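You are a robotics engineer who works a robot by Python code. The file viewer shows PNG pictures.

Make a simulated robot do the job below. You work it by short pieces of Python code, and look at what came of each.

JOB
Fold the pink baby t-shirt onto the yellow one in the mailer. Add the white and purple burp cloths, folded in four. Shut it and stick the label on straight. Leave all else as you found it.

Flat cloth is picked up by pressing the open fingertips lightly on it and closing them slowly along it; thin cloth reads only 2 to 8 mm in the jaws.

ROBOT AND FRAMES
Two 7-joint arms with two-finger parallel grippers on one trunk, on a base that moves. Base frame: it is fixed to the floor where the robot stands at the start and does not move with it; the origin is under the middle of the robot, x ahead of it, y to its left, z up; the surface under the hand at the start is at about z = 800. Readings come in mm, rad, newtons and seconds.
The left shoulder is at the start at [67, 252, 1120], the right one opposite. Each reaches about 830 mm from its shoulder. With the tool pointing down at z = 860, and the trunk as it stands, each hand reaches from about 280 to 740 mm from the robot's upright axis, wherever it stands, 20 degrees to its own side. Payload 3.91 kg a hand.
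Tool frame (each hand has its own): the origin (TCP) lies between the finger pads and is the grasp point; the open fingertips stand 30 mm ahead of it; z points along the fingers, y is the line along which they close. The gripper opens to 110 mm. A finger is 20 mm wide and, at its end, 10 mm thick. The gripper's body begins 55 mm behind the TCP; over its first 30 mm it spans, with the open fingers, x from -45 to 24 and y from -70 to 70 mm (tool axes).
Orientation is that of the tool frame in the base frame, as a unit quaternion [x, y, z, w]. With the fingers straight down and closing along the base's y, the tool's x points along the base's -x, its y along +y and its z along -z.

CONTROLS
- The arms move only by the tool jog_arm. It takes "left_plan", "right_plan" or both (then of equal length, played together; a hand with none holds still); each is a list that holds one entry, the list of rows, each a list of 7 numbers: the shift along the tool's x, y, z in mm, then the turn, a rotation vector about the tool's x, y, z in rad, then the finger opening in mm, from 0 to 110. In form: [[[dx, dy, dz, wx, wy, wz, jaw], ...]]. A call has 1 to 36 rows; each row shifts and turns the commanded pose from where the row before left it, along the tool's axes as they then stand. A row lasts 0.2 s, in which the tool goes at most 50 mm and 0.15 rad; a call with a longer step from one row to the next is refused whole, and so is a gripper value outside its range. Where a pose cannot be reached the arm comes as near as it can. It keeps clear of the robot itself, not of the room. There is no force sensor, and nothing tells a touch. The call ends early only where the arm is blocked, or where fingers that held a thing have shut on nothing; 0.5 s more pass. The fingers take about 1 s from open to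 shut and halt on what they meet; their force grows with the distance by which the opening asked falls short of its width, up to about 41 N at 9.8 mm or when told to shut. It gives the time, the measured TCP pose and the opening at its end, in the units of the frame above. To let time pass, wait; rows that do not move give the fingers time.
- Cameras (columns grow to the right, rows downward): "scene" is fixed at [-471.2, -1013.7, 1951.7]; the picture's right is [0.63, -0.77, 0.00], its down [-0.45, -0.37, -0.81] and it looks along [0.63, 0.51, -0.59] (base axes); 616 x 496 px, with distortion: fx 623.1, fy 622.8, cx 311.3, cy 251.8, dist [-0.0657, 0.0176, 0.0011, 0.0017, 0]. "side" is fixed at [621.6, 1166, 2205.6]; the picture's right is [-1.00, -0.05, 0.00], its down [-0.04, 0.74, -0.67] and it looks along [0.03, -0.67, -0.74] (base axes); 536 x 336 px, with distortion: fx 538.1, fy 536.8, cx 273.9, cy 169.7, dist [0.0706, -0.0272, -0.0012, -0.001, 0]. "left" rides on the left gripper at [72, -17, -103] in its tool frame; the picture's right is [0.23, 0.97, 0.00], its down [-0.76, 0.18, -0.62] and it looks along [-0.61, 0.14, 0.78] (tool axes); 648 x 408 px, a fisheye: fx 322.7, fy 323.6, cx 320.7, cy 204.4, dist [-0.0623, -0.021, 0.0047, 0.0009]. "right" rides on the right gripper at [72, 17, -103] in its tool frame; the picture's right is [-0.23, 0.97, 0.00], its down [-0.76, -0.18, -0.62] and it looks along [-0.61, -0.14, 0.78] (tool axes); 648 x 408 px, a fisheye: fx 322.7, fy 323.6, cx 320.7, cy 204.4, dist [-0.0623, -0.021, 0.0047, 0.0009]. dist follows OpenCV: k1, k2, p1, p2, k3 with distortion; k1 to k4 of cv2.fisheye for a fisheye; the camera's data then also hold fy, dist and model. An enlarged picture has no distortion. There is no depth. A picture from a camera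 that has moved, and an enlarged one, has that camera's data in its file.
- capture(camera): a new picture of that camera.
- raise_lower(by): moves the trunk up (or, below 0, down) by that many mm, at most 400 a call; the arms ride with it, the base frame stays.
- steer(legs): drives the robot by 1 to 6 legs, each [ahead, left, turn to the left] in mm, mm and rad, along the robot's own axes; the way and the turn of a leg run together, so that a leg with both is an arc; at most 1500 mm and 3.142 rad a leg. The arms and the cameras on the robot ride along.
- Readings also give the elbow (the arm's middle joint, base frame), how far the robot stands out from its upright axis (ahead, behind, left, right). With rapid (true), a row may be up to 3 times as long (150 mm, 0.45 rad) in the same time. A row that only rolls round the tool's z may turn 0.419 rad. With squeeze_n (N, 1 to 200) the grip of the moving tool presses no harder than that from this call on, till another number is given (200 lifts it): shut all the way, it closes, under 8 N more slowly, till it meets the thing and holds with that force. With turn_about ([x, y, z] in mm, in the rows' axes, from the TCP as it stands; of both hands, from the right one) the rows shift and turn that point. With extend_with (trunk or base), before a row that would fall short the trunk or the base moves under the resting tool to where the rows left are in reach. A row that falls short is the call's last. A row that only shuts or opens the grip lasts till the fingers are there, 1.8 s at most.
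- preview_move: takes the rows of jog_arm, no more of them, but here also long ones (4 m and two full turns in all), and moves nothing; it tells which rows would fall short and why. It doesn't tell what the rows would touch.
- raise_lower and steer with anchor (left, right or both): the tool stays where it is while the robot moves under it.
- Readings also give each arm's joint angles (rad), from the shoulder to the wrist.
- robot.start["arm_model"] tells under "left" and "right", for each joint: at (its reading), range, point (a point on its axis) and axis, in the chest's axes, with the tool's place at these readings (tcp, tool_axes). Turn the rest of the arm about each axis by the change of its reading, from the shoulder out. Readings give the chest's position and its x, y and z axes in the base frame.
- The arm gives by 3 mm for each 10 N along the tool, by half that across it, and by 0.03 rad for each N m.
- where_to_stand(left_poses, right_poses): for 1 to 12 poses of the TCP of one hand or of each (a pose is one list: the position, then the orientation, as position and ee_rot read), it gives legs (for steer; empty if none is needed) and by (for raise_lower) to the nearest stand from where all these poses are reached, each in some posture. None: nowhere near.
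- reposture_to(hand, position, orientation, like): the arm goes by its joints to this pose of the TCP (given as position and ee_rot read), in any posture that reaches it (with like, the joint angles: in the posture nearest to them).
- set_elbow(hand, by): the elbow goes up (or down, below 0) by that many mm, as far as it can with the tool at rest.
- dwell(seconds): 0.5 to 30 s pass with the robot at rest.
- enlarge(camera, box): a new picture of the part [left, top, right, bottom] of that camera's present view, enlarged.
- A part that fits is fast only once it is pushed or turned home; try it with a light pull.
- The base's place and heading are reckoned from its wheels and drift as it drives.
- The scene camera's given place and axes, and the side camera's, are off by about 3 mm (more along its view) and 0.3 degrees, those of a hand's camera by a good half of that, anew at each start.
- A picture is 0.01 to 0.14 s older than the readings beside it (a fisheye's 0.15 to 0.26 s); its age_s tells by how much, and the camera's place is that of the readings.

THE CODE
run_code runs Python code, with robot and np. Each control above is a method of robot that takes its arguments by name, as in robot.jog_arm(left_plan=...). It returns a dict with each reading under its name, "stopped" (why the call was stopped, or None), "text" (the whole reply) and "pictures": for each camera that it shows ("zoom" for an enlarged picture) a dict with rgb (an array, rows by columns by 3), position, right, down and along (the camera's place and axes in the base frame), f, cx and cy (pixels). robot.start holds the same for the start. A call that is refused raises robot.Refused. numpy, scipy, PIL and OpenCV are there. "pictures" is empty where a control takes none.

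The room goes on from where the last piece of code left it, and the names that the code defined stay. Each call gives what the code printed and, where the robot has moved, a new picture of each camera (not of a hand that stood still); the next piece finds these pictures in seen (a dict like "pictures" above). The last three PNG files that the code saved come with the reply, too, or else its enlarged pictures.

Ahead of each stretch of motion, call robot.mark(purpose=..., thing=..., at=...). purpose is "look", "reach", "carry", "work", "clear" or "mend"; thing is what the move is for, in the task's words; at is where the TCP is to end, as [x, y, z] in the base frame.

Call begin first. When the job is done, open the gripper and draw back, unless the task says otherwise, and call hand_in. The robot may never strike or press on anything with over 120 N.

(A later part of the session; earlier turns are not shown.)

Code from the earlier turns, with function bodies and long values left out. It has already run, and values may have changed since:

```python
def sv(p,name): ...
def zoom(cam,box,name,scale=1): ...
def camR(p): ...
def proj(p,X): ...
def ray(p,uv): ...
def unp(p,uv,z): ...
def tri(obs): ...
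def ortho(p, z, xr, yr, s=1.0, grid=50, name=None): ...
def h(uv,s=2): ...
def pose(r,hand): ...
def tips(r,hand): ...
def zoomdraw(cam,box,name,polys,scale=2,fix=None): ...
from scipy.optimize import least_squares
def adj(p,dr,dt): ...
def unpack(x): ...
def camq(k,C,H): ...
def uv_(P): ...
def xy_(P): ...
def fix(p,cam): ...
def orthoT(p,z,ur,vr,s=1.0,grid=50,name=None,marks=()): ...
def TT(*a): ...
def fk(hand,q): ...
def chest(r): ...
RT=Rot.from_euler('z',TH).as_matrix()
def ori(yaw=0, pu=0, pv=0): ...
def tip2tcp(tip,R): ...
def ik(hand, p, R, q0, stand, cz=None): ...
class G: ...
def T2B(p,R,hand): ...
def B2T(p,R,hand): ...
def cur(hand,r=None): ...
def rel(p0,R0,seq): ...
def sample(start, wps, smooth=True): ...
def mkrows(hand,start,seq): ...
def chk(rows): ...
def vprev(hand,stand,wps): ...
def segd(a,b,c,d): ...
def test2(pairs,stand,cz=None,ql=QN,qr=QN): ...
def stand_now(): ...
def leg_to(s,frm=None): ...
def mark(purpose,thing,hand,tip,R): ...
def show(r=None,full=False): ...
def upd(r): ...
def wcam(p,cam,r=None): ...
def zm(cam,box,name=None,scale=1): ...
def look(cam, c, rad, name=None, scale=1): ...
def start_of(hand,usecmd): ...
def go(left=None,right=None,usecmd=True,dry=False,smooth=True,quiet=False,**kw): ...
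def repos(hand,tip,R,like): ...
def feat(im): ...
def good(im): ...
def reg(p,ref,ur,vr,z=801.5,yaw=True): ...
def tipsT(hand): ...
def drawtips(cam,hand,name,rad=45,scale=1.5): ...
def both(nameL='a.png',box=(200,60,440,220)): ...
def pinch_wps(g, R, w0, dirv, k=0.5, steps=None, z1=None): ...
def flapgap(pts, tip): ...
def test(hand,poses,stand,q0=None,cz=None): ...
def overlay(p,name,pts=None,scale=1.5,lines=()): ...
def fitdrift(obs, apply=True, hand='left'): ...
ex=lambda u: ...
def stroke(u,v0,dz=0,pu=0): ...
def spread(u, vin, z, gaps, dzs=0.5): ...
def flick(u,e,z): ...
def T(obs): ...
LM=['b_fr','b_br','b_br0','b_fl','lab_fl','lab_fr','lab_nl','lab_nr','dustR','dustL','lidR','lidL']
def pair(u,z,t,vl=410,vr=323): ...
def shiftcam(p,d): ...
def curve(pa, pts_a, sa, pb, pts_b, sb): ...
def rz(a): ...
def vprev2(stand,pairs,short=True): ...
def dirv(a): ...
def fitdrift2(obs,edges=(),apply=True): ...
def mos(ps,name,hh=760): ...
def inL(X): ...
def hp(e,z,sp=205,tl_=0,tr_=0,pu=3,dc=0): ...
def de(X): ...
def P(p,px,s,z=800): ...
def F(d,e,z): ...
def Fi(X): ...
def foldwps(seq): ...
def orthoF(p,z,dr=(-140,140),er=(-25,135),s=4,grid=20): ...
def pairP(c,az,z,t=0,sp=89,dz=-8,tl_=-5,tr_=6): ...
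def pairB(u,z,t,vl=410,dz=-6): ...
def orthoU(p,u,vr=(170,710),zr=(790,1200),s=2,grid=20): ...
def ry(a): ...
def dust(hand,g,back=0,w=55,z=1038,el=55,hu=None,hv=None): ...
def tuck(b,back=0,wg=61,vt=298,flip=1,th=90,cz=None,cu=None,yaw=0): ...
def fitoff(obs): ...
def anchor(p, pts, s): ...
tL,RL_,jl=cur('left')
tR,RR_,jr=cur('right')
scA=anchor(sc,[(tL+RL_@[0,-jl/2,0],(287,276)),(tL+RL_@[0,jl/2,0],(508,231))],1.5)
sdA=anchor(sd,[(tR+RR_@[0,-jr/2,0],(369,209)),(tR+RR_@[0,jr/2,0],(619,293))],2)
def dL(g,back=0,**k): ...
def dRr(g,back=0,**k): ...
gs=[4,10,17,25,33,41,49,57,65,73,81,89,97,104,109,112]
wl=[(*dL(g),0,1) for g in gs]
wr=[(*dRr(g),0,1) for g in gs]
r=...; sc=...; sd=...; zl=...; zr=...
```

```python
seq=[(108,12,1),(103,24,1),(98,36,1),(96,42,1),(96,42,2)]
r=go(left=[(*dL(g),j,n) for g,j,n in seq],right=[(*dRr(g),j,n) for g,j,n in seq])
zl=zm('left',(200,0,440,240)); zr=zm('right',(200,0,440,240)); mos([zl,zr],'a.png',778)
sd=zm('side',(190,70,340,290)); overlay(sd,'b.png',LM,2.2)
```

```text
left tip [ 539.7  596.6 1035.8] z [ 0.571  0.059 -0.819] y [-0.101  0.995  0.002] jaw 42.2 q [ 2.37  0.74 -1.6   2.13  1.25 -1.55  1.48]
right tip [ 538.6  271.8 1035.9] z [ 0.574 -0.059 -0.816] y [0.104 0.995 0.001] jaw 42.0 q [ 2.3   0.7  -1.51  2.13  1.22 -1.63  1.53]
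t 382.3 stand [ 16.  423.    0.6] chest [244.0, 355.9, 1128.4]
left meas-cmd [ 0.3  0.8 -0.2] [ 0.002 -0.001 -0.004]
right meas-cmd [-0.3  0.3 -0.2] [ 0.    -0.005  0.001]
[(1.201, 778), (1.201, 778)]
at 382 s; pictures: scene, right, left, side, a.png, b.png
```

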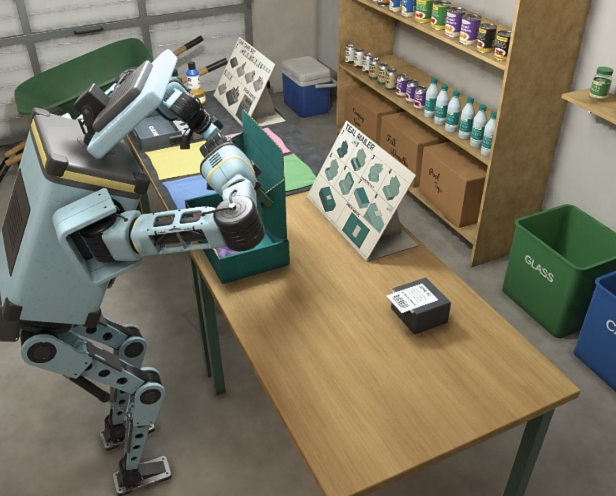

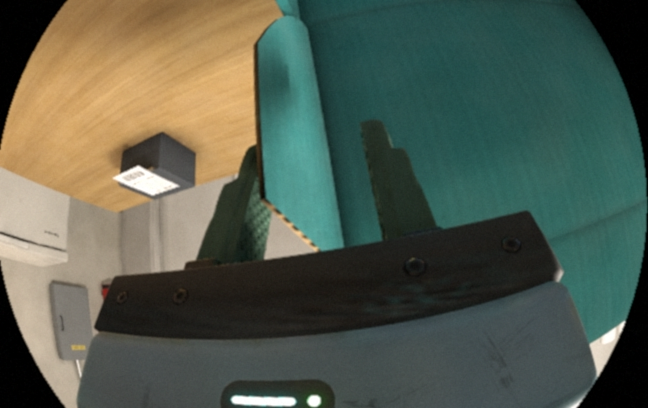

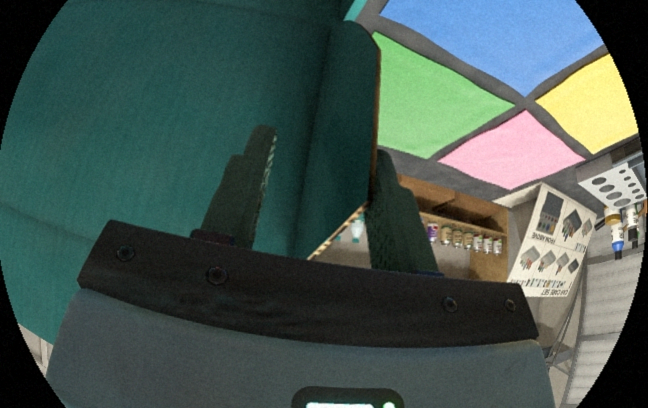

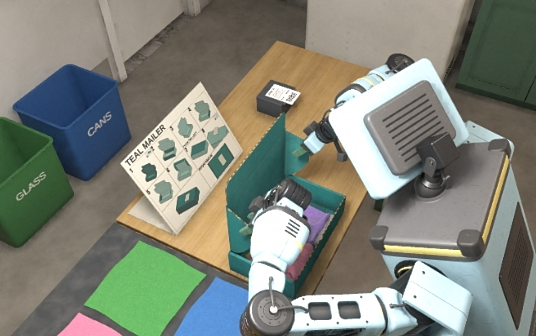

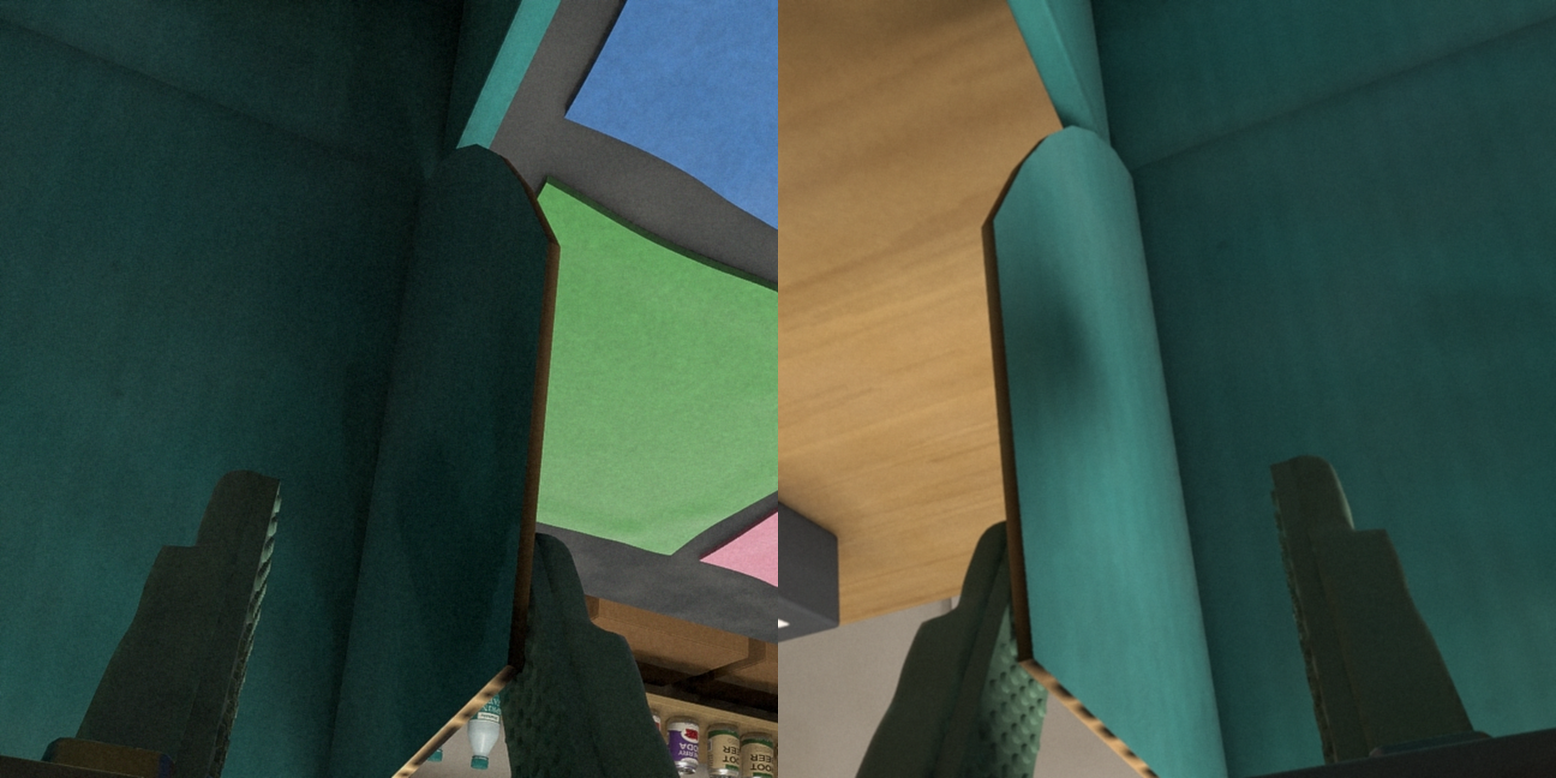

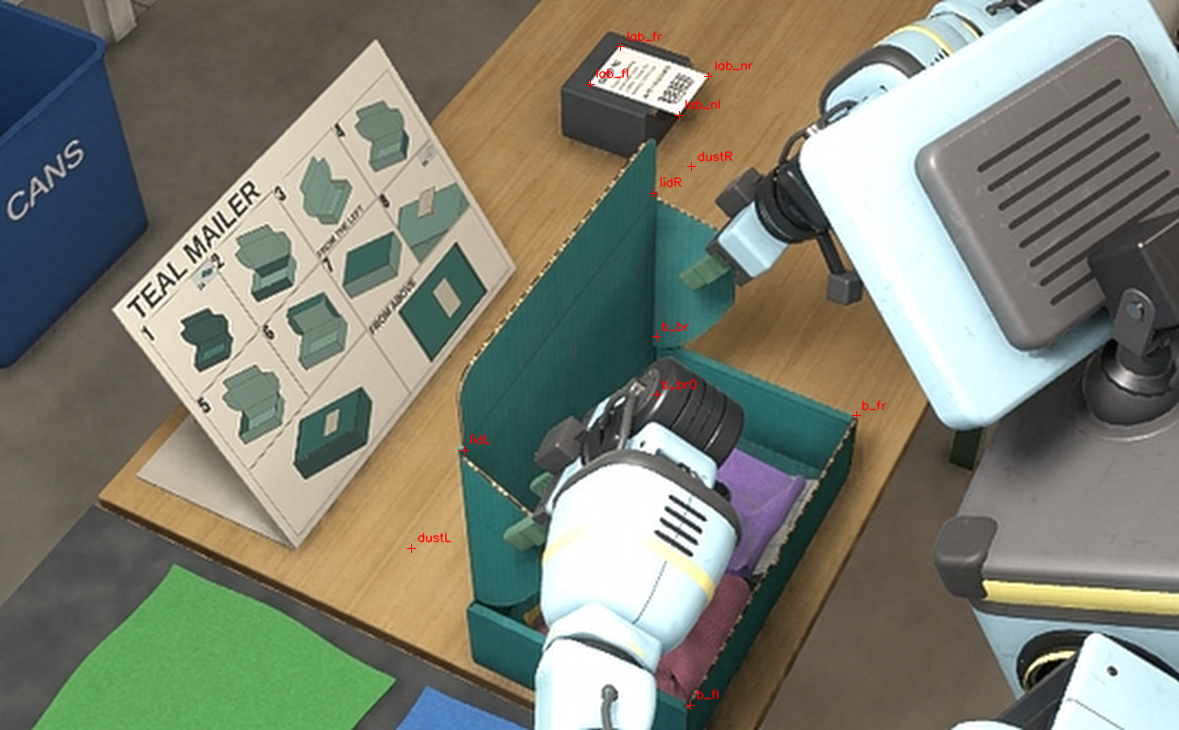

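```python
show()
```

```text
left tip [ 539.7  596.6 1035.8] z [ 0.571  0.059 -0.819] y [-0.101  0.995  0.002] jaw 42.2 q [ 2.37  0.74 -1.6   2.13  1.25 -1.55  1.48]
right tip [ 538.6  271.8 1035.9] z [ 0.574 -0.059 -0.816] y [0.104 0.995 0.001] jaw 42.0 q [ 2.3   0.7  -1.51  2.13  1.22 -1.63  1.53]
t 382.3 stand [ 16.  423.    0.6] chest [244.0, 355.9, 1128.4]
at 382 s; pictures: none, as the robot has not moved
```

```python
a=zm('side',(190,70,340,290)); b=zm('scene',(175,100,315,290))
mos([a,b],'a.png',900)
pl=wcam(robot.capture(camera='left')['pictures']['left'],'left'); pr=wcam(robot.capture(camera='right')['pictures']['right'],'right')
mos([pl,pr],'b.png',600)
```

```text
[(2.711, 1453), (1.8, 1109)]
[(1.471, 953), (1.471, 953)]
at 382 s; pictures: b.png
```

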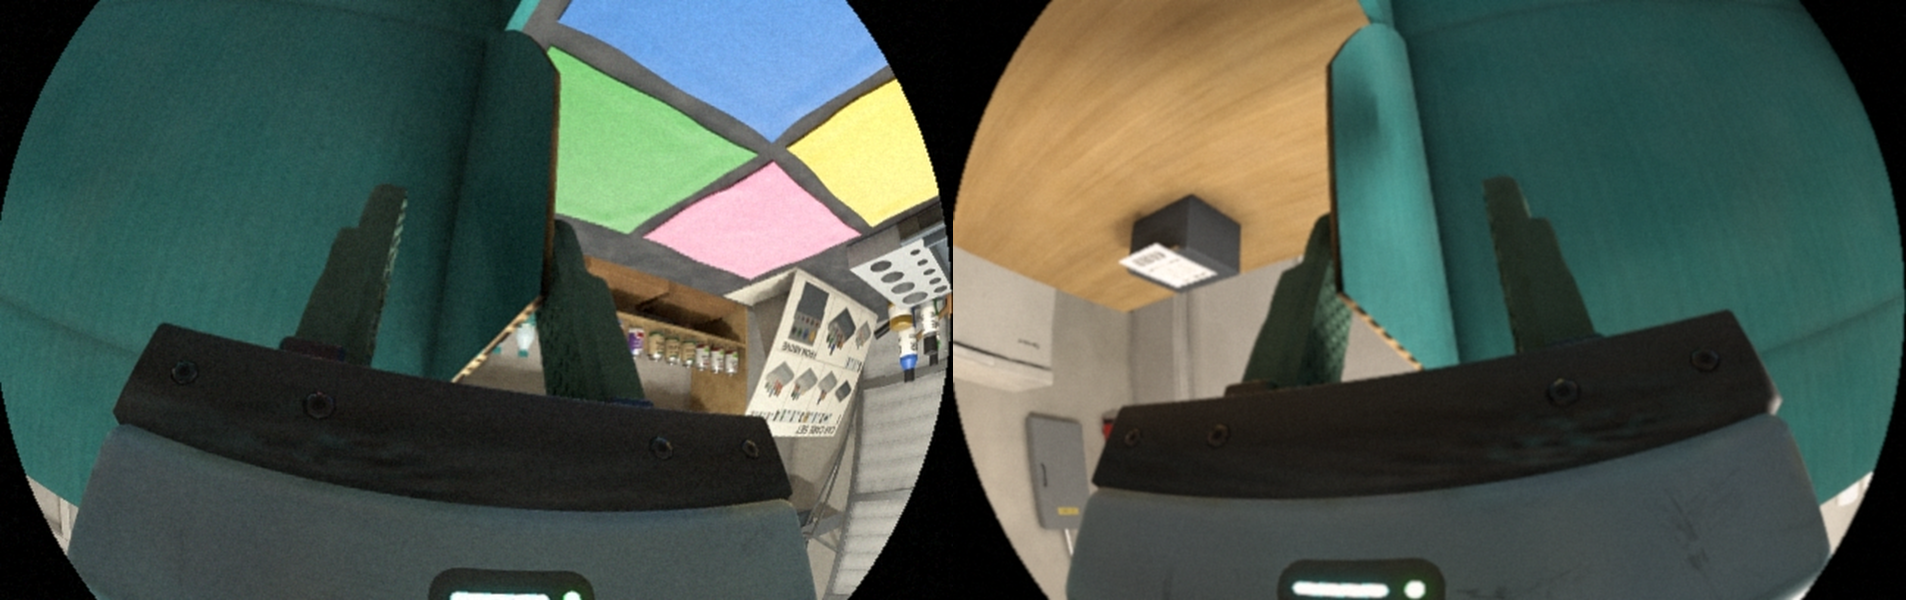

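View /tmp/a.png

```text
The path /tmp/a.png does not exist. Please provide a valid path.
```

```python
import os; print(os.getcwd())
a=zm('side',(190,70,340,290),'s1.png',2.5); b=zm('scene',(175,100,315,290),'s2.png',1.8)
```

```text
/workdir/runs/start0
at 382 s; pictures: s1.png, s2.png
```

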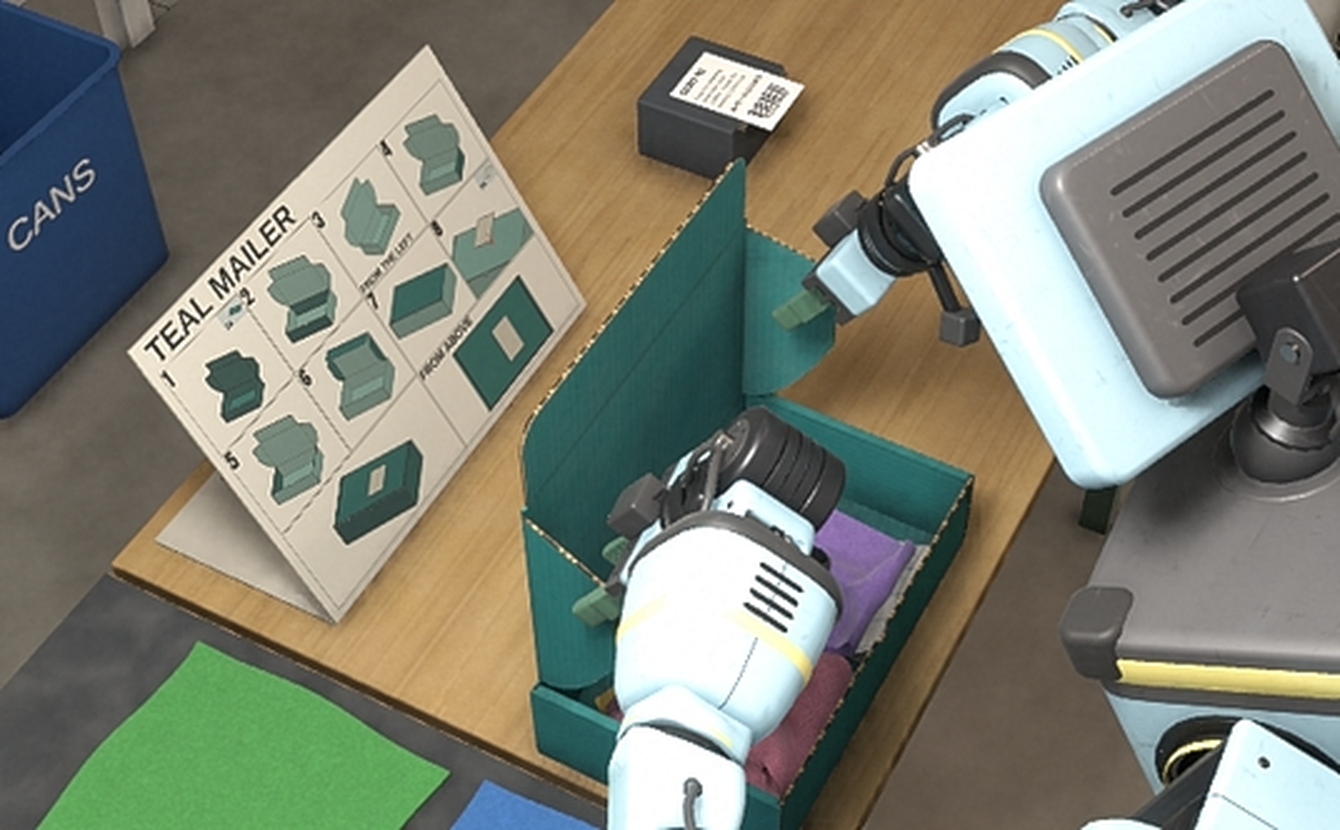

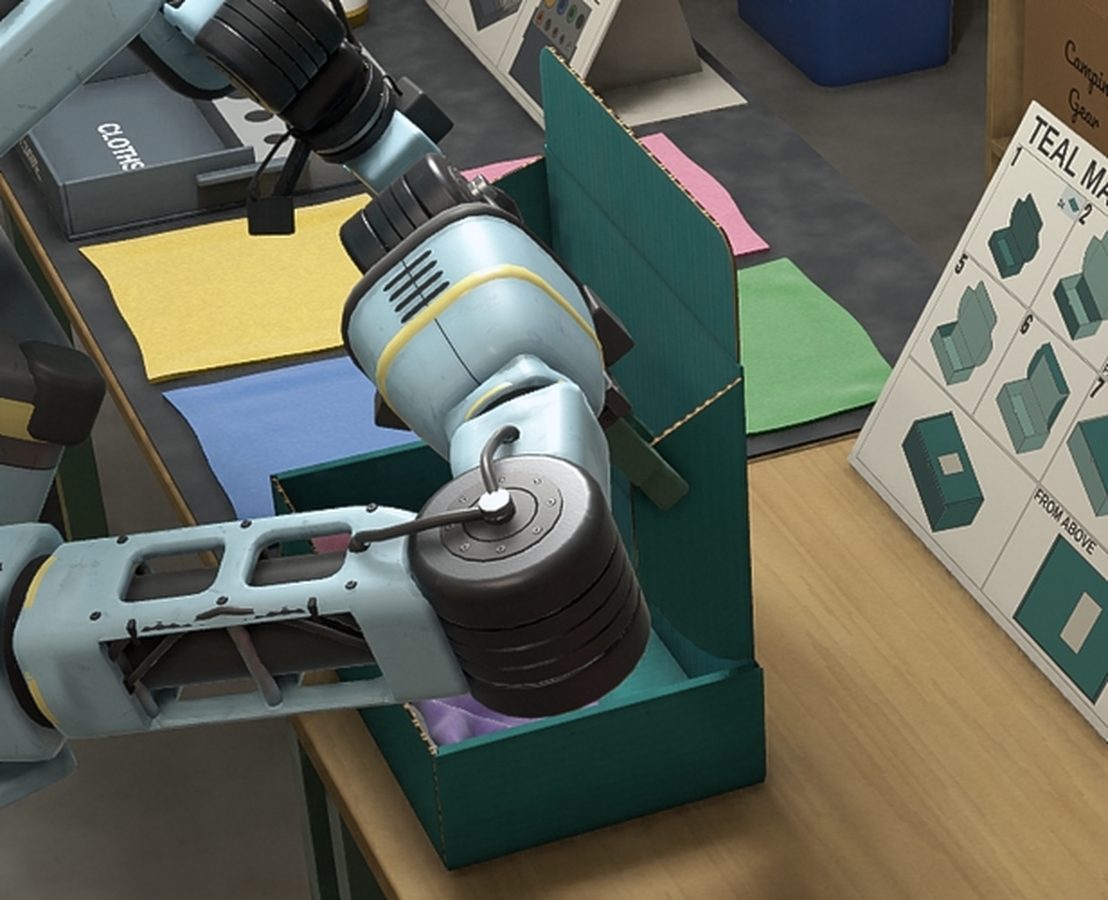

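```python
a=zm('side',(200,80,262,236),'s1.png',1)
c=zm('side',(203,110,258,190),'s2.png',1.5)
p=zm('scene',(280,115,380,260),'s3.png',1.5)
```

```text
at 382 s; pictures: s1.png, s2.png, s3.png
```

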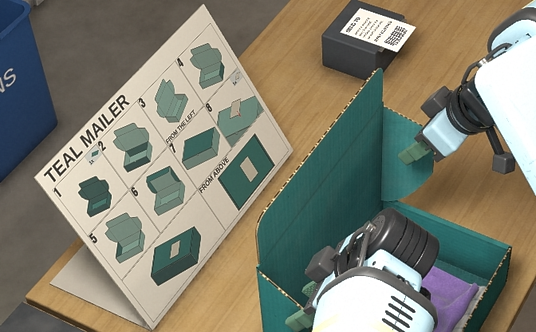

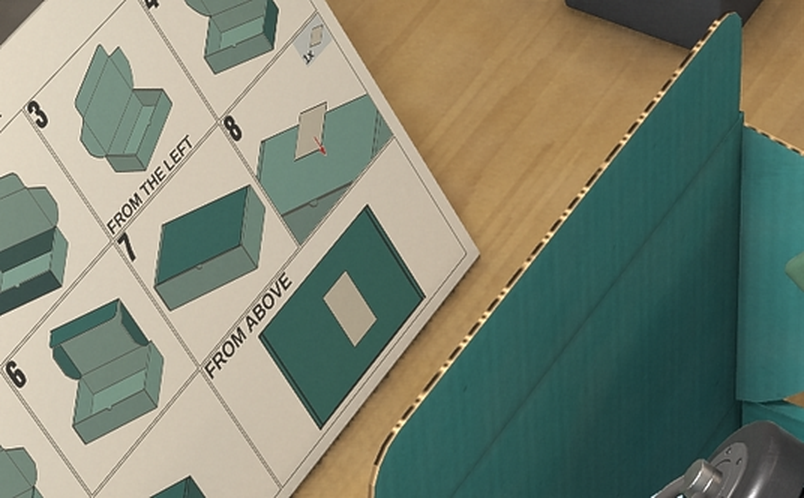

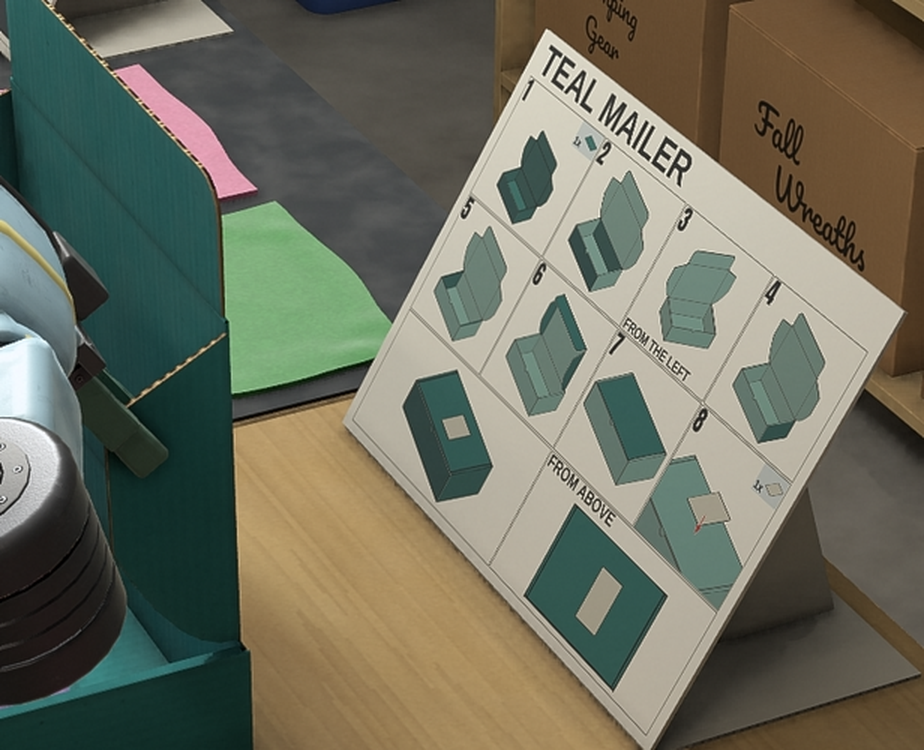

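```python
mark('work','side flaps of the mailer','right',*dRr(96))
r=go(left=[(*dL(96),80,2)],right=[(*dRr(96),80,2)])
pl=wcam(robot.capture(camera='left')['pictures']['left'],'left'); pr=wcam(robot.capture(camera='right')['pictures']['right'],'right')
a=zm('side',(190,70,340,290),'s1.png',2.5)
mos([pl,pr],'b.png',600)
```

```text
left tip [ 539.6  596.7 1035.7] z [ 0.571  0.061 -0.819] y [-0.101  0.995  0.004] jaw 80.4 q [ 2.37  0.74 -1.6   2.13  1.25 -1.55  1.48]
right tip [ 538.9  271.6 1036. ] z [ 0.574 -0.059 -0.816] y [0.104 0.995 0.001] jaw 80.2 q [ 2.3   0.7  -1.52  2.13  1.22 -1.63  1.53]
t 383.3 stand [ 15.9 422.9   0.6] chest [244.0, 355.8, 1128.4]
left meas-cmd [ 0.3  0.9 -0.3] [ 0.004 -0.    -0.003]
right meas-cmd [-0.1  0.1 -0.1] [ 0.    -0.005  0.001]
[(1.471, 953), (1.471, 953)]
at 383 s; pictures: scene, right, left, side, s1.png, b.png
```

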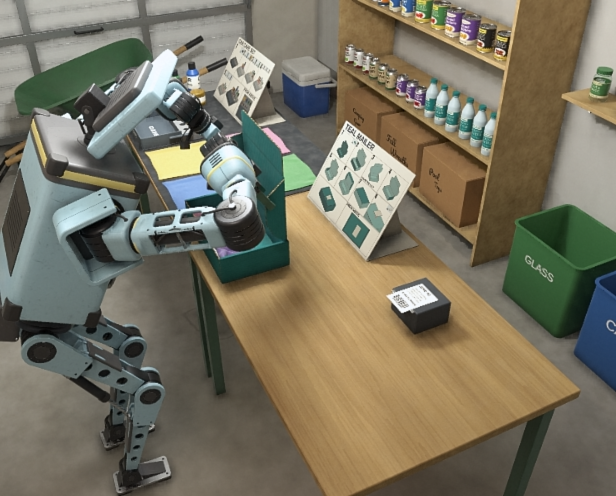

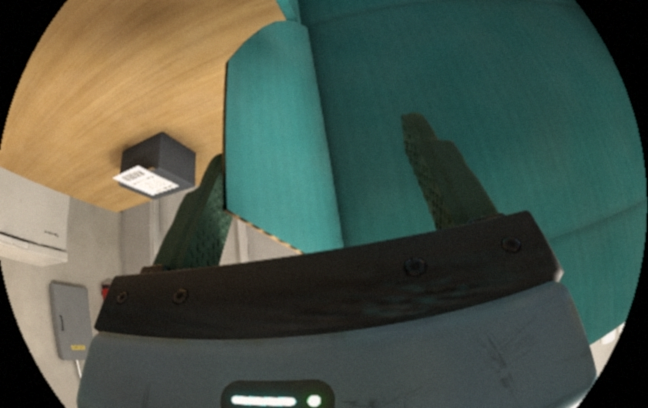

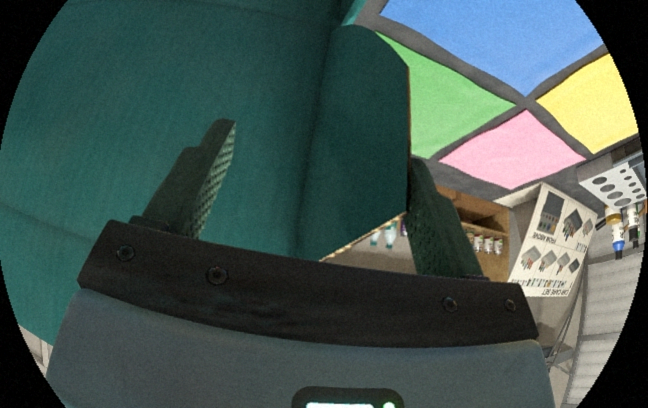

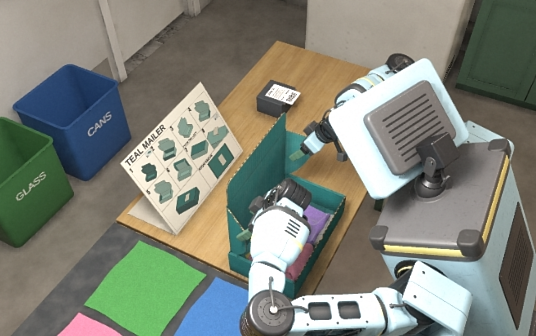

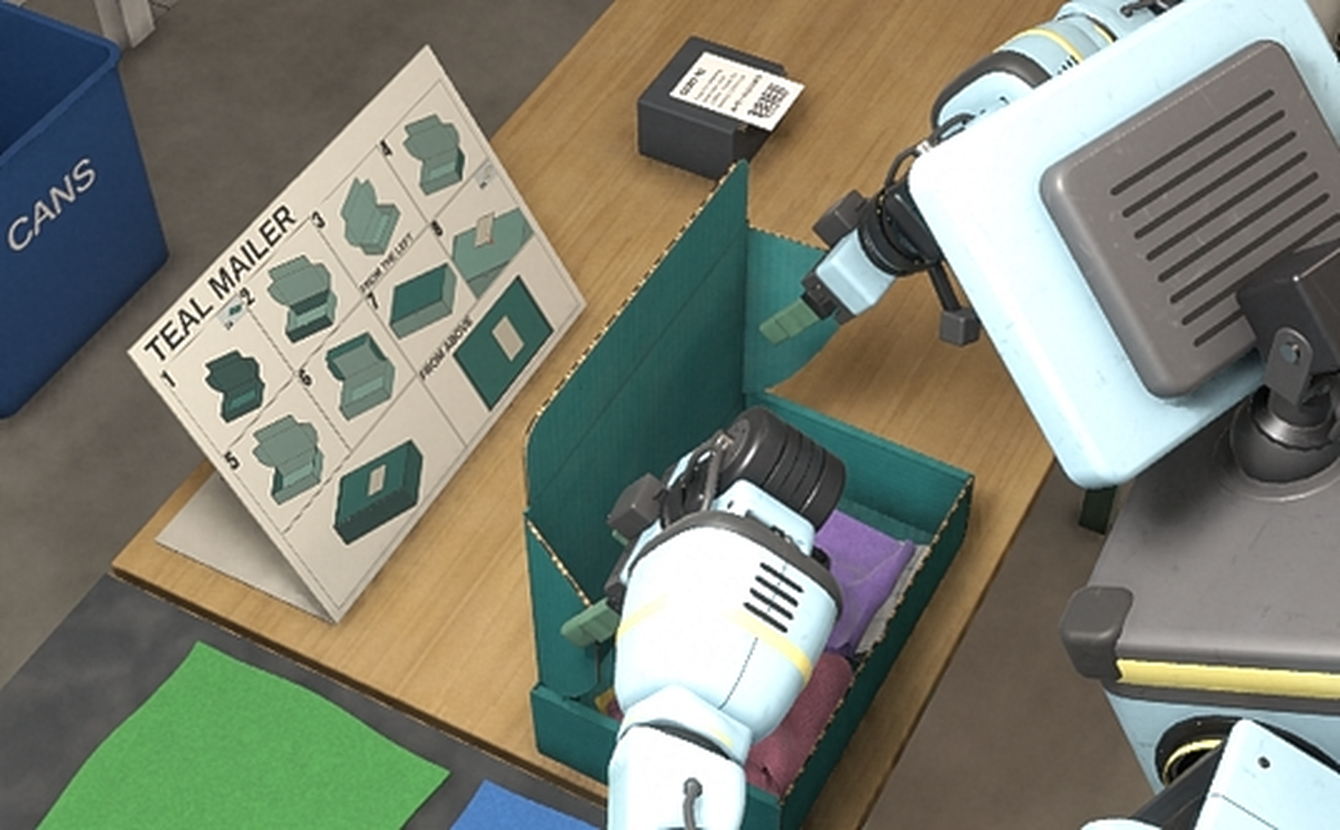

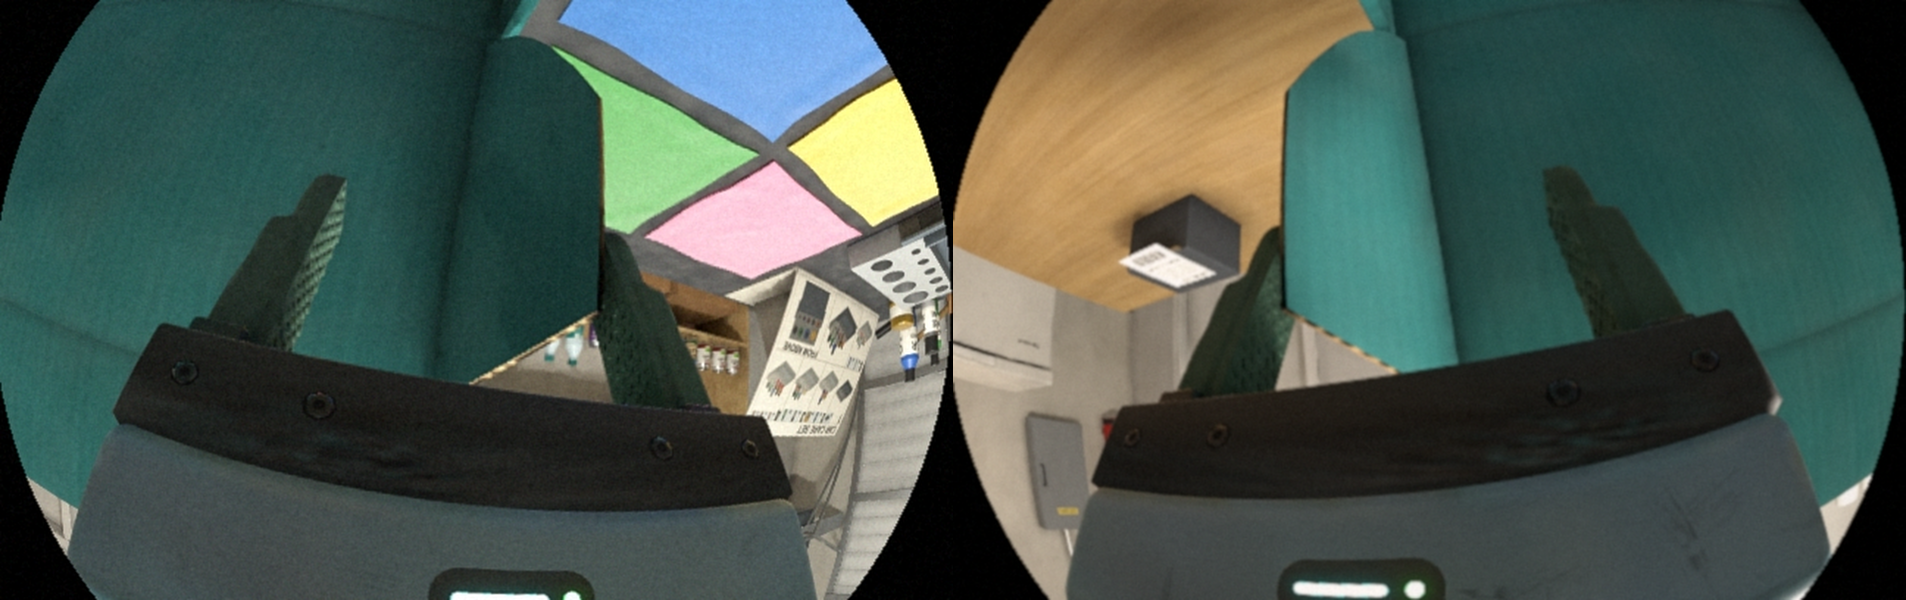

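```python
LH=np.array([594.,0,890.])
def lidrot(pose_,th):
    tip,R=pose_; Rr=ry(-(90-th)); return LH+Rr@(np.array(tip)-LH),Rr@R
def d2(hand,th,g=96,back=0,s=148,w=52,el=75):
    hv=601.5 if hand=='left' else 265.7
    return lidrot(dust(hand,g,back,w=w,z=890+s,el=el,hu=594,hv=hv),th)
def tk(th,b,back=0,wg=52,vt=284,flip=1,yaw=0):
    return lidrot(tuck(b,back,wg=wg,vt=vt,flip=flip,cz=890+207.5,cu=594,yaw=yaw),th)
print(d2('left',45),tk(45,0),tk(21,103))
ql0=np.array(G.last['left_joint angles']); qr0=np.array(G.last['right_joint angles'])
def run(hand,poses,S,q,cz=None):
    for nm,(tip,R) in poses:
        q,e,er,pts=ik(hand,tip2tcp(tip,R),R,q,S,cz); print('  ',hand[0],nm,np.round(tip),q.round(2),'err %.0f %.2f'%(e,er),'elb',pts[3].round(),'wr',pts[5].round())
    return q
for su in(16,-60,-120,-180):
  for el in(75,):
    print('stand',su,'el',el)
    run('right',[(th,d2('right',th,el=el)) for th in(90,75,60,50,40)],(su,423,0.6),qr0)
```

```text
(array([452.7801, 596.0645, 958.0837]), array([[-0.4963, -0.0739,  0.865 ],
       [-0.101 ,  0.9945,  0.0271],
       [-0.8623, -0.0739, -0.501 ]])) (array([ 410.5058,  284.    , 1073.4942]), array([[ 0.7071, -0.7071,  0.    ],
       [ 0.    ,  0.    ,  1.    ],
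       [-0.7071, -0.7071,  0.    ]])) (array([393.0451, 284.    , 912.8674]), array([[ 0.1392,  0.9903,  0.    ],
       [ 0.    ,  0.    ,  1.    ],
       [ 0.9903, -0.1392,  0.    ]]))
stand 16 el 75
   r 90 [ 542.  271. 1038.] [ 2.27  0.64 -1.44  1.85  1.55 -1.71  1.32] err 0 0.00 elb [ 366.    1. 1183.] wr [ 486.  277. 1250.]
   r 75 [ 506.  271. 1020.] [ 2.24  0.73 -1.46  2.22  1.29 -1.66  1.57] err 0 0.00 elb [ 350.  -26. 1171.] wr [ 396.  277. 1210.]
   r 60 [475. 271. 992.] [ 2.22  0.73 -1.6   2.46  0.96 -1.7   1.83] err 7 0.03 elb [ 353.  -25. 1161.] wr [ 330.  283. 1152.]
   r 50 [459. 271. 970.] [ 2.37  0.56 -1.92  2.46  0.82 -1.7   2.11] err 33 0.12 elb [ 374.   23. 1199.] wr [ 317.  311. 1106.]
   r 40 [447. 271. 946.] [ 2.53  0.12 -2.37  2.46  0.67 -1.76  2.71] err 43 0.15 elb [ 393.  156. 1249.] wr [ 281.  330. 1021.]
stand -60 el 75
   r 90 [ 542.  271. 1038.] [ 2.25  0.52 -1.45  1.52  1.48 -1.68  1.1 ] err 0 0.00 elb [ 309.   35. 1179.] wr [ 486.  277. 1250.]
   r 75 [ 506.  271. 1020.] [ 2.2   0.67 -1.46  1.95  1.24 -1.59  1.37] err 0 0.00 elb [ 288.   -8. 1162.] wr [ 396.  277. 1210.]
   r 60 [475. 271. 992.] [ 2.12  0.74 -1.53  2.26  0.86 -1.59  1.62] err 0 0.00 elb [ 277.  -28. 1135.] wr [ 320.  277. 1148.]
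   r 50 [459. 271. 970.] [ 2.04  0.75 -1.63  2.39  0.55 -1.64  1.75] err 0 0.00 elb [ 275.  -31. 1111.] wr [ 279.  277. 1096.]
   r 40 [447. 271. 946.] [ 1.94  0.74 -1.78  2.45  0.18 -1.71  1.85] err 0 0.00 elb [ 275.  -27. 1080.] wr [ 248.  277. 1039.]
stand -120 el 75
   r 90 [ 542.  271. 1038.] [ 2.23  0.39 -1.45  1.2   1.44 -1.64  0.91] err 0 0.00 elb [ 264.   75. 1178.] wr [ 486.  277. 1250.]
   r 75 [ 506.  271. 1020.] [ 2.18  0.59 -1.46  1.7   1.21 -1.53  1.22] err 0 0.00 elb [ 242.   15. 1157.] wr [ 396.  277. 1210.]
   r 60 [475. 271. 992.] [ 2.09  0.7  -1.51  2.04  0.85 -1.49  1.48] err 0 0.00 elb [ 226.  -16. 1128.] wr [ 320.  277. 1148.]
   r 50 [459. 271. 970.] [ 2.    0.73 -1.58  2.19  0.55 -1.51  1.63] err 0 0.00 elb [ 219.  -25. 1103.] wr [ 279.  277. 1096.]
   r 40 [447. 271. 946.] [ 1.9   0.74 -1.68  2.27  0.2  -1.54  1.75] err 0 0.00 elb [ 214.  -28. 1074.] wr [ 248.  277. 1039.]
stand -180 el 75
   r 90 [ 542.  271. 1038.] [ 2.23  0.19 -1.44  0.73  1.4  -1.6   0.65] err 0 0.00 elb [ 217.  142. 1180.] wr [ 486.  277. 1250.]
   r 75 [ 506.  271. 1020.] [ 2.15  0.48 -1.44  1.42  1.19 -1.47  1.05] err 0 0.00 elb [ 198.   47. 1152.] wr [ 396.  277. 1210.]
   r 60 [475. 271. 992.] [ 2.06  0.63 -1.48  1.81  0.84 -1.4   1.34] err 0 0.00 elb [ 179.    4. 1120.] wr [ 320.  277. 1148.]
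   r 50 [459. 271. 970.] [ 1.97  0.68 -1.53  1.97  0.55 -1.38  1.5 ] err 0 0.00 elb [ 168.  -11. 1095.] wr [ 279.  277. 1096.]
   r 40 [447. 271. 946.] [ 1.86  0.7  -1.6   2.06  0.23 -1.39  1.65] err 0 0.00 elb [ 160.  -17. 1065.] wr [ 248.  277. 1039.]
at 383 s; pictures: none, as the robot has not moved
```

```python
S2=(-84,423,0.6)
q1=run('right',[(th,d2('right',th)) for th in(90,70,50,45)],S2,qr0)
def interp(a,b,n):
    s=sample((a[0],a[1],0),[(b[0],b[1],0,n)],False); return [(i,(x[0],x[1])) for i,x in enumerate(s)]
for flip in(1,-1):
    print('flip',flip)
    q=run('right',interp(d2('right',45,back=40),tk(45,0,back=50,flip=flip),6),S2,q1)
    q=run('right',[((th,b),tk(th,b,flip=flip)) for th,b in((45,0),(45,30),(42,60),(35,85),(27,100),(21,103),(17,99))],S2,q)
print('left')
q=run('left',[(th,d2('left',th)) for th in(90,70,50,45)],S2,ql0)
for yaw in(90,-90):
    print(yaw); R=ori(yaw,38,0); print(R.round(2))
    run('left',interp(d2('left',45,back=60),(np.array([400,500,1040.]),R),5)+[('v',(np.array([422,500,938.]),R))],S2,q)
```

```text
r 90 [ 542.  271. 1038.] [ 2.24  0.48 -1.45  1.41  1.47 -1.67  1.03] err 0 0.00 elb [ 291.   49. 1178.] wr [ 486.  277. 1250.]
   r 70 [ 495.  271. 1011.] [ 2.16  0.68 -1.47  1.97  1.11 -1.56  1.4 ] err 0 0.00 elb [ 264.  -10. 1150.] wr [ 369.  277. 1192.]
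   r 50 [459. 271. 970.] [ 2.01  0.75 -1.59  2.32  0.54 -1.59  1.69] err 0 0.00 elb [ 251.  -30. 1104.] wr [ 279.  277. 1096.]
   r 45 [453. 271. 958.] [ 1.96  0.75 -1.65  2.36  0.37 -1.62  1.75] err 0 0.00 elb [ 250.  -30. 1090.] wr [ 262.  277. 1068.]
flip 1
   r 0 [417. 266. 994.] [ 2.    0.94 -1.72  2.46  0.19 -1.31  1.58] err 30 0.03 elb [ 208.  -77. 1102.] wr [ 246.  227. 1069.]
   r 1 [ 416.  259. 1010.] [ 1.86  1.22 -1.65  2.46 -0.1  -0.74  1.44] err 19 0.05 elb [ 127. -129. 1089.] wr [ 245.  152. 1046.]
   r 2 [ 414.  253. 1026.] [ 1.78  1.37 -1.57  2.42 -0.39 -0.35  1.51] err 0 0.00 elb [  83. -147. 1093.] wr [ 251.  107. 1043.]
   r 3 [ 413.  247. 1042.] [ 1.19  1.34 -0.88  2.23 -0.12  0.17  1.03] err 0 0.00 elb [  67. -146. 1057.] wr [ 295.   61. 1042.]
   r 4 [ 412.  240. 1058.] [ 1.3   1.26 -0.89  2.   -0.22  0.62  0.99] err 0 0.00 elb [  91. -137. 1048.] wr [ 350.   29. 1052.]
   r 5 [ 411.  234. 1073.] [ 1.44  1.13 -0.9   1.76 -0.32  1.04  0.94] err 0 0.00 elb [ 133. -117. 1039.] wr [ 411.   14. 1073.]
   r (45, 0) [ 411.  284. 1073.] [ 1.48  1.05 -0.94  1.82 -0.38  0.91  0.99] err 0 0.00 elb [ 154. -103. 1031.] wr [ 411.   64. 1073.]
   r (45, 30) [ 397.  284. 1050.] [ 1.31  1.04 -0.81  1.86 -0.46  0.92  0.48] err 0 0.00 elb [ 141. -102. 1007.] wr [ 397.   64. 1050.]
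   r (42, 60) [ 390.  284. 1013.] [ 1.13  0.98 -0.68  1.86 -0.56  0.96 -0.1 ] err 0 0.00 elb [128. -92. 973.] wr [ 390.   64. 1013.]
   r (35, 85) [391. 284. 969.] [ 0.99  0.88 -0.57  1.8  -0.67  1.03 -0.68] err 0 0.00 elb [117. -74. 935.] wr [391.  64. 969.]
   r (27, 100) [394. 284. 934.] [ 0.91  0.8  -0.5   1.73 -0.75  1.1  -1.11] err 0 0.00 elb [111. -55. 909.] wr [394.  64. 935.]
   r (21, 103) [393. 284. 913.] [ 0.87  0.76 -0.47  1.69 -0.79  1.14 -1.3 ] err 0 0.00 elb [105. -46. 897.] wr [393.  64. 913.]
   r (17, 99) [388. 284. 899.] [ 0.84  0.75 -0.48  1.68 -0.79  1.14 -1.33] err 0 0.00 elb [100. -45. 893.] wr [388.  64. 899.]
flip -1
   r 0 [417. 266. 994.] [ 2.02  0.95 -1.45  2.45  0.8  -1.39  1.78] err 0 0.00 elb [ 207.  -79. 1113.] wr [ 256.  225. 1138.]
   r 1 [ 416.  259. 1010.] [ 1.99  1.1  -1.32  2.33  1.21 -1.09  1.64] err 0 0.00 elb [ 165. -110. 1115.] wr [ 291.  167. 1166.]
   r 2 [ 414.  253. 1026.] [ 1.91  1.19 -1.22  2.17  1.68 -0.92  1.4 ] err 0 0.00 elb [ 140. -124. 1107.] wr [ 329.  111. 1171.]
   r 3 [ 413.  247. 1042.] [ 1.77  1.2  -1.11  2.    2.14 -0.9   1.15] err 0 0.00 elb [ 131. -128. 1090.] wr [ 365.   63. 1153.]
   r 4 [ 412.  240. 1058.] [ 1.61  1.18 -1.01  1.86  2.53 -0.96  0.99] err 0 0.00 elb [ 131. -125. 1068.] wr [ 393.   30. 1119.]
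   r 5 [ 411.  234. 1073.] [ 1.42  1.12 -0.88  1.76  2.81 -1.04  0.95] err 0 0.00 elb [ 133. -116. 1036.] wr [ 410.   14. 1074.]
   r (45, 0) [ 411.  284. 1073.] [ 1.46  1.04 -0.92  1.82  2.75 -0.91  1.01] err 0 0.00 elb [ 154. -102. 1028.] wr [ 410.   64. 1074.]
   r (45, 30) [ 397.  284. 1050.] [ 1.3   1.03 -0.79  1.86  2.67 -0.92  0.5 ] err 0 0.00 elb [ 140. -100. 1003.] wr [ 397.   64. 1050.]
   r (42, 60) [ 390.  284. 1013.] [ 1.12  0.97 -0.65  1.86  2.56 -0.96 -0.09] err 0 0.00 elb [127. -91. 969.] wr [ 390.   64. 1013.]
   r (35, 85) [391. 284. 969.] [ 0.97  0.87 -0.54  1.8   2.45 -1.04 -0.67] err 0 0.00 elb [116. -72. 932.] wr [390.  64. 969.]
   r (27, 100) [394. 284. 934.] [ 0.9   0.79 -0.48  1.73  2.37 -1.11 -1.1 ] err 0 0.00 elb [110. -52. 905.] wr [394.  64. 934.]
   r (21, 103) [393. 284. 913.] [ 0.86  0.75 -0.45  1.69  2.34 -1.15 -1.29] err 0 0.00 elb [104. -43. 893.] wr [393.  64. 913.]
   r (17, 99) [388. 284. 899.] [ 0.83  0.74 -0.45  1.68  2.33 -1.15 -1.32] err 0 0.00 elb [ 99. -42. 889.] wr [388.  64. 899.]
left
   l 90 [ 542.  596. 1038.] [ 2.29  0.49 -1.53  1.4   1.52 -1.61  0.99] err 0 0.00 elb [ 278.  810. 1190.] wr [ 486.  590. 1250.]
   l 70 [ 495.  596. 1011.] [ 2.22  0.71 -1.54  1.97  1.14 -1.48  1.37] err 0 0.00 elb [ 247.  872. 1163.] wr [ 369.  590. 1192.]
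   l 50 [459. 596. 970.] [ 2.06  0.79 -1.65  2.32  0.55 -1.52  1.69] err 0 0.00 elb [ 233.  895. 1116.] wr [ 279.  590. 1097.]
   l 45 [453. 596. 958.] [ 2.    0.8  -1.7   2.36  0.37 -1.55  1.75] err 0 0.00 elb [ 232.  895. 1101.] wr [ 262.  590. 1068.]
90
[[-0.   -0.79  0.62]
 [-1.    0.    0.  ]
 [-0.   -0.62 -0.79]]
   l 0 [401. 576. 999.] [ 1.96  0.67 -1.46  2.46  0.6  -1.87  2.01] err 4 0.01 elb [ 256.  863. 1095.] wr [ 224.  557. 1123.]
   l 1 [ 401.  557. 1009.] [ 1.93  0.58 -1.34  2.41  0.7  -1.96  2.26] err 0 0.00 elb [ 271.  838. 1088.] wr [ 230.  537. 1147.]
   l 2 [ 400.  538. 1019.] [ 1.99  0.52 -1.32  2.33  0.85 -1.96  2.57] err 0 0.00 elb [ 282.  819. 1107.] wr [ 242.  520. 1171.]
   l 3 [ 400.  519. 1030.] [ 2.01  0.47 -1.26  2.26  0.96 -1.96  2.84] err 0 0.00 elb [ 289.  803. 1112.] wr [ 254.  508. 1193.]
   l 4 [ 400.  500. 1040.] [ 1.9   0.42 -1.09  2.19  0.97 -1.96  2.95] err 9 0.07 elb [ 292.  792. 1082.] wr [ 274.  512. 1212.]
   l v [422. 500. 938.] [ 1.66  0.42 -1.19  2.17  0.66 -1.89  2.95] err 0 0.00 elb [ 273.  790. 1007.] wr [ 287.  500. 1111.]
-90
[[-0.    0.79  0.62]
 [ 1.    0.    0.  ]
 [-0.    0.62 -0.79]]
   l 0 [401. 576. 999.] [ 1.98  0.74 -1.46  2.46  0.61 -1.72  1.35] err 11 0.04 elb [ 243.  882. 1101.] wr [ 231.  574. 1125.]
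   l 1 [ 401.  557. 1009.] [ 2.07  0.73 -1.47  2.46  0.75 -1.67  1.05] err 0 0.00 elb [ 246.  878. 1124.] wr [ 229.  571. 1145.]
   l 2 [ 400.  538. 1019.] [ 2.16  0.67 -1.48  2.39  0.91 -1.64  0.74] err 0 0.00 elb [ 257.  861. 1150.] wr [ 240.  553. 1169.]
   l 3 [ 400.  519. 1030.] [ 2.25  0.58 -1.49  2.3   1.07 -1.64  0.42] err 0 0.00 elb [ 268.  837. 1176.] wr [ 253.  530. 1193.]
   l 4 [ 400.  500. 1040.] [ 2.32  0.49 -1.5   2.19  1.2  -1.67  0.09] err 0 0.00 elb [ 277.  808. 1199.] wr [ 265.  500. 1213.]
   l v [422. 500. 938.] [ 2.14  0.48 -1.68  2.17  0.93 -1.56  0.14] err 0 0.00 elb [ 287.  807. 1140.] wr [ 287.  500. 1111.]
at 383 s; pictures: none, as the robot has not moved
```

```python
pl0,pr0=pl,pr
mark('work','side flaps of the mailer','right',*dRr(96))
r=upd(robot.steer(legs=[[-120,0,0]],anchor='both')); print(r['stopped']); show(r)
for hd in('left','right'):
    p,R=pose(r,hd); print(hd,(RT.T@(p-G.cmd[hd][0])).round(1))
G.cmd={k:(*pose(r,k),v[2]) for k,v in G.cmd.items()}
pl=wcam(robot.capture(camera='left')['pictures']['left'],'left'); pr=wcam(robot.capture(camera='right')['pictures']['right'],'right')
mos([pl,pr],'b.png',600)
```

```text
None
left tip [ 538.3  595.3 1035.6] z [ 0.571  0.06  -0.819] y [-0.099  0.995  0.004] jaw 80.4 q [ 2.32  0.59 -1.64  1.66  1.22 -1.39  1.2 ]
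right tip [ 537.4  270.5 1035.7] z [ 0.571 -0.06  -0.818] y [ 0.104  0.995 -0.   ] jaw 80.4 q [ 2.26  0.56 -1.55  1.67  1.17 -1.47  1.24]
t 386.4 stand [-107.   417.6    0.6] chest [132.8, 405.3, 1130.2]
left [-1.  -0.5 -0.4]
right [-1.5 -0.9 -0.3]
[(1.471, 953), (1.471, 953)]
at 386 s; pictures: scene, side, b.png
```

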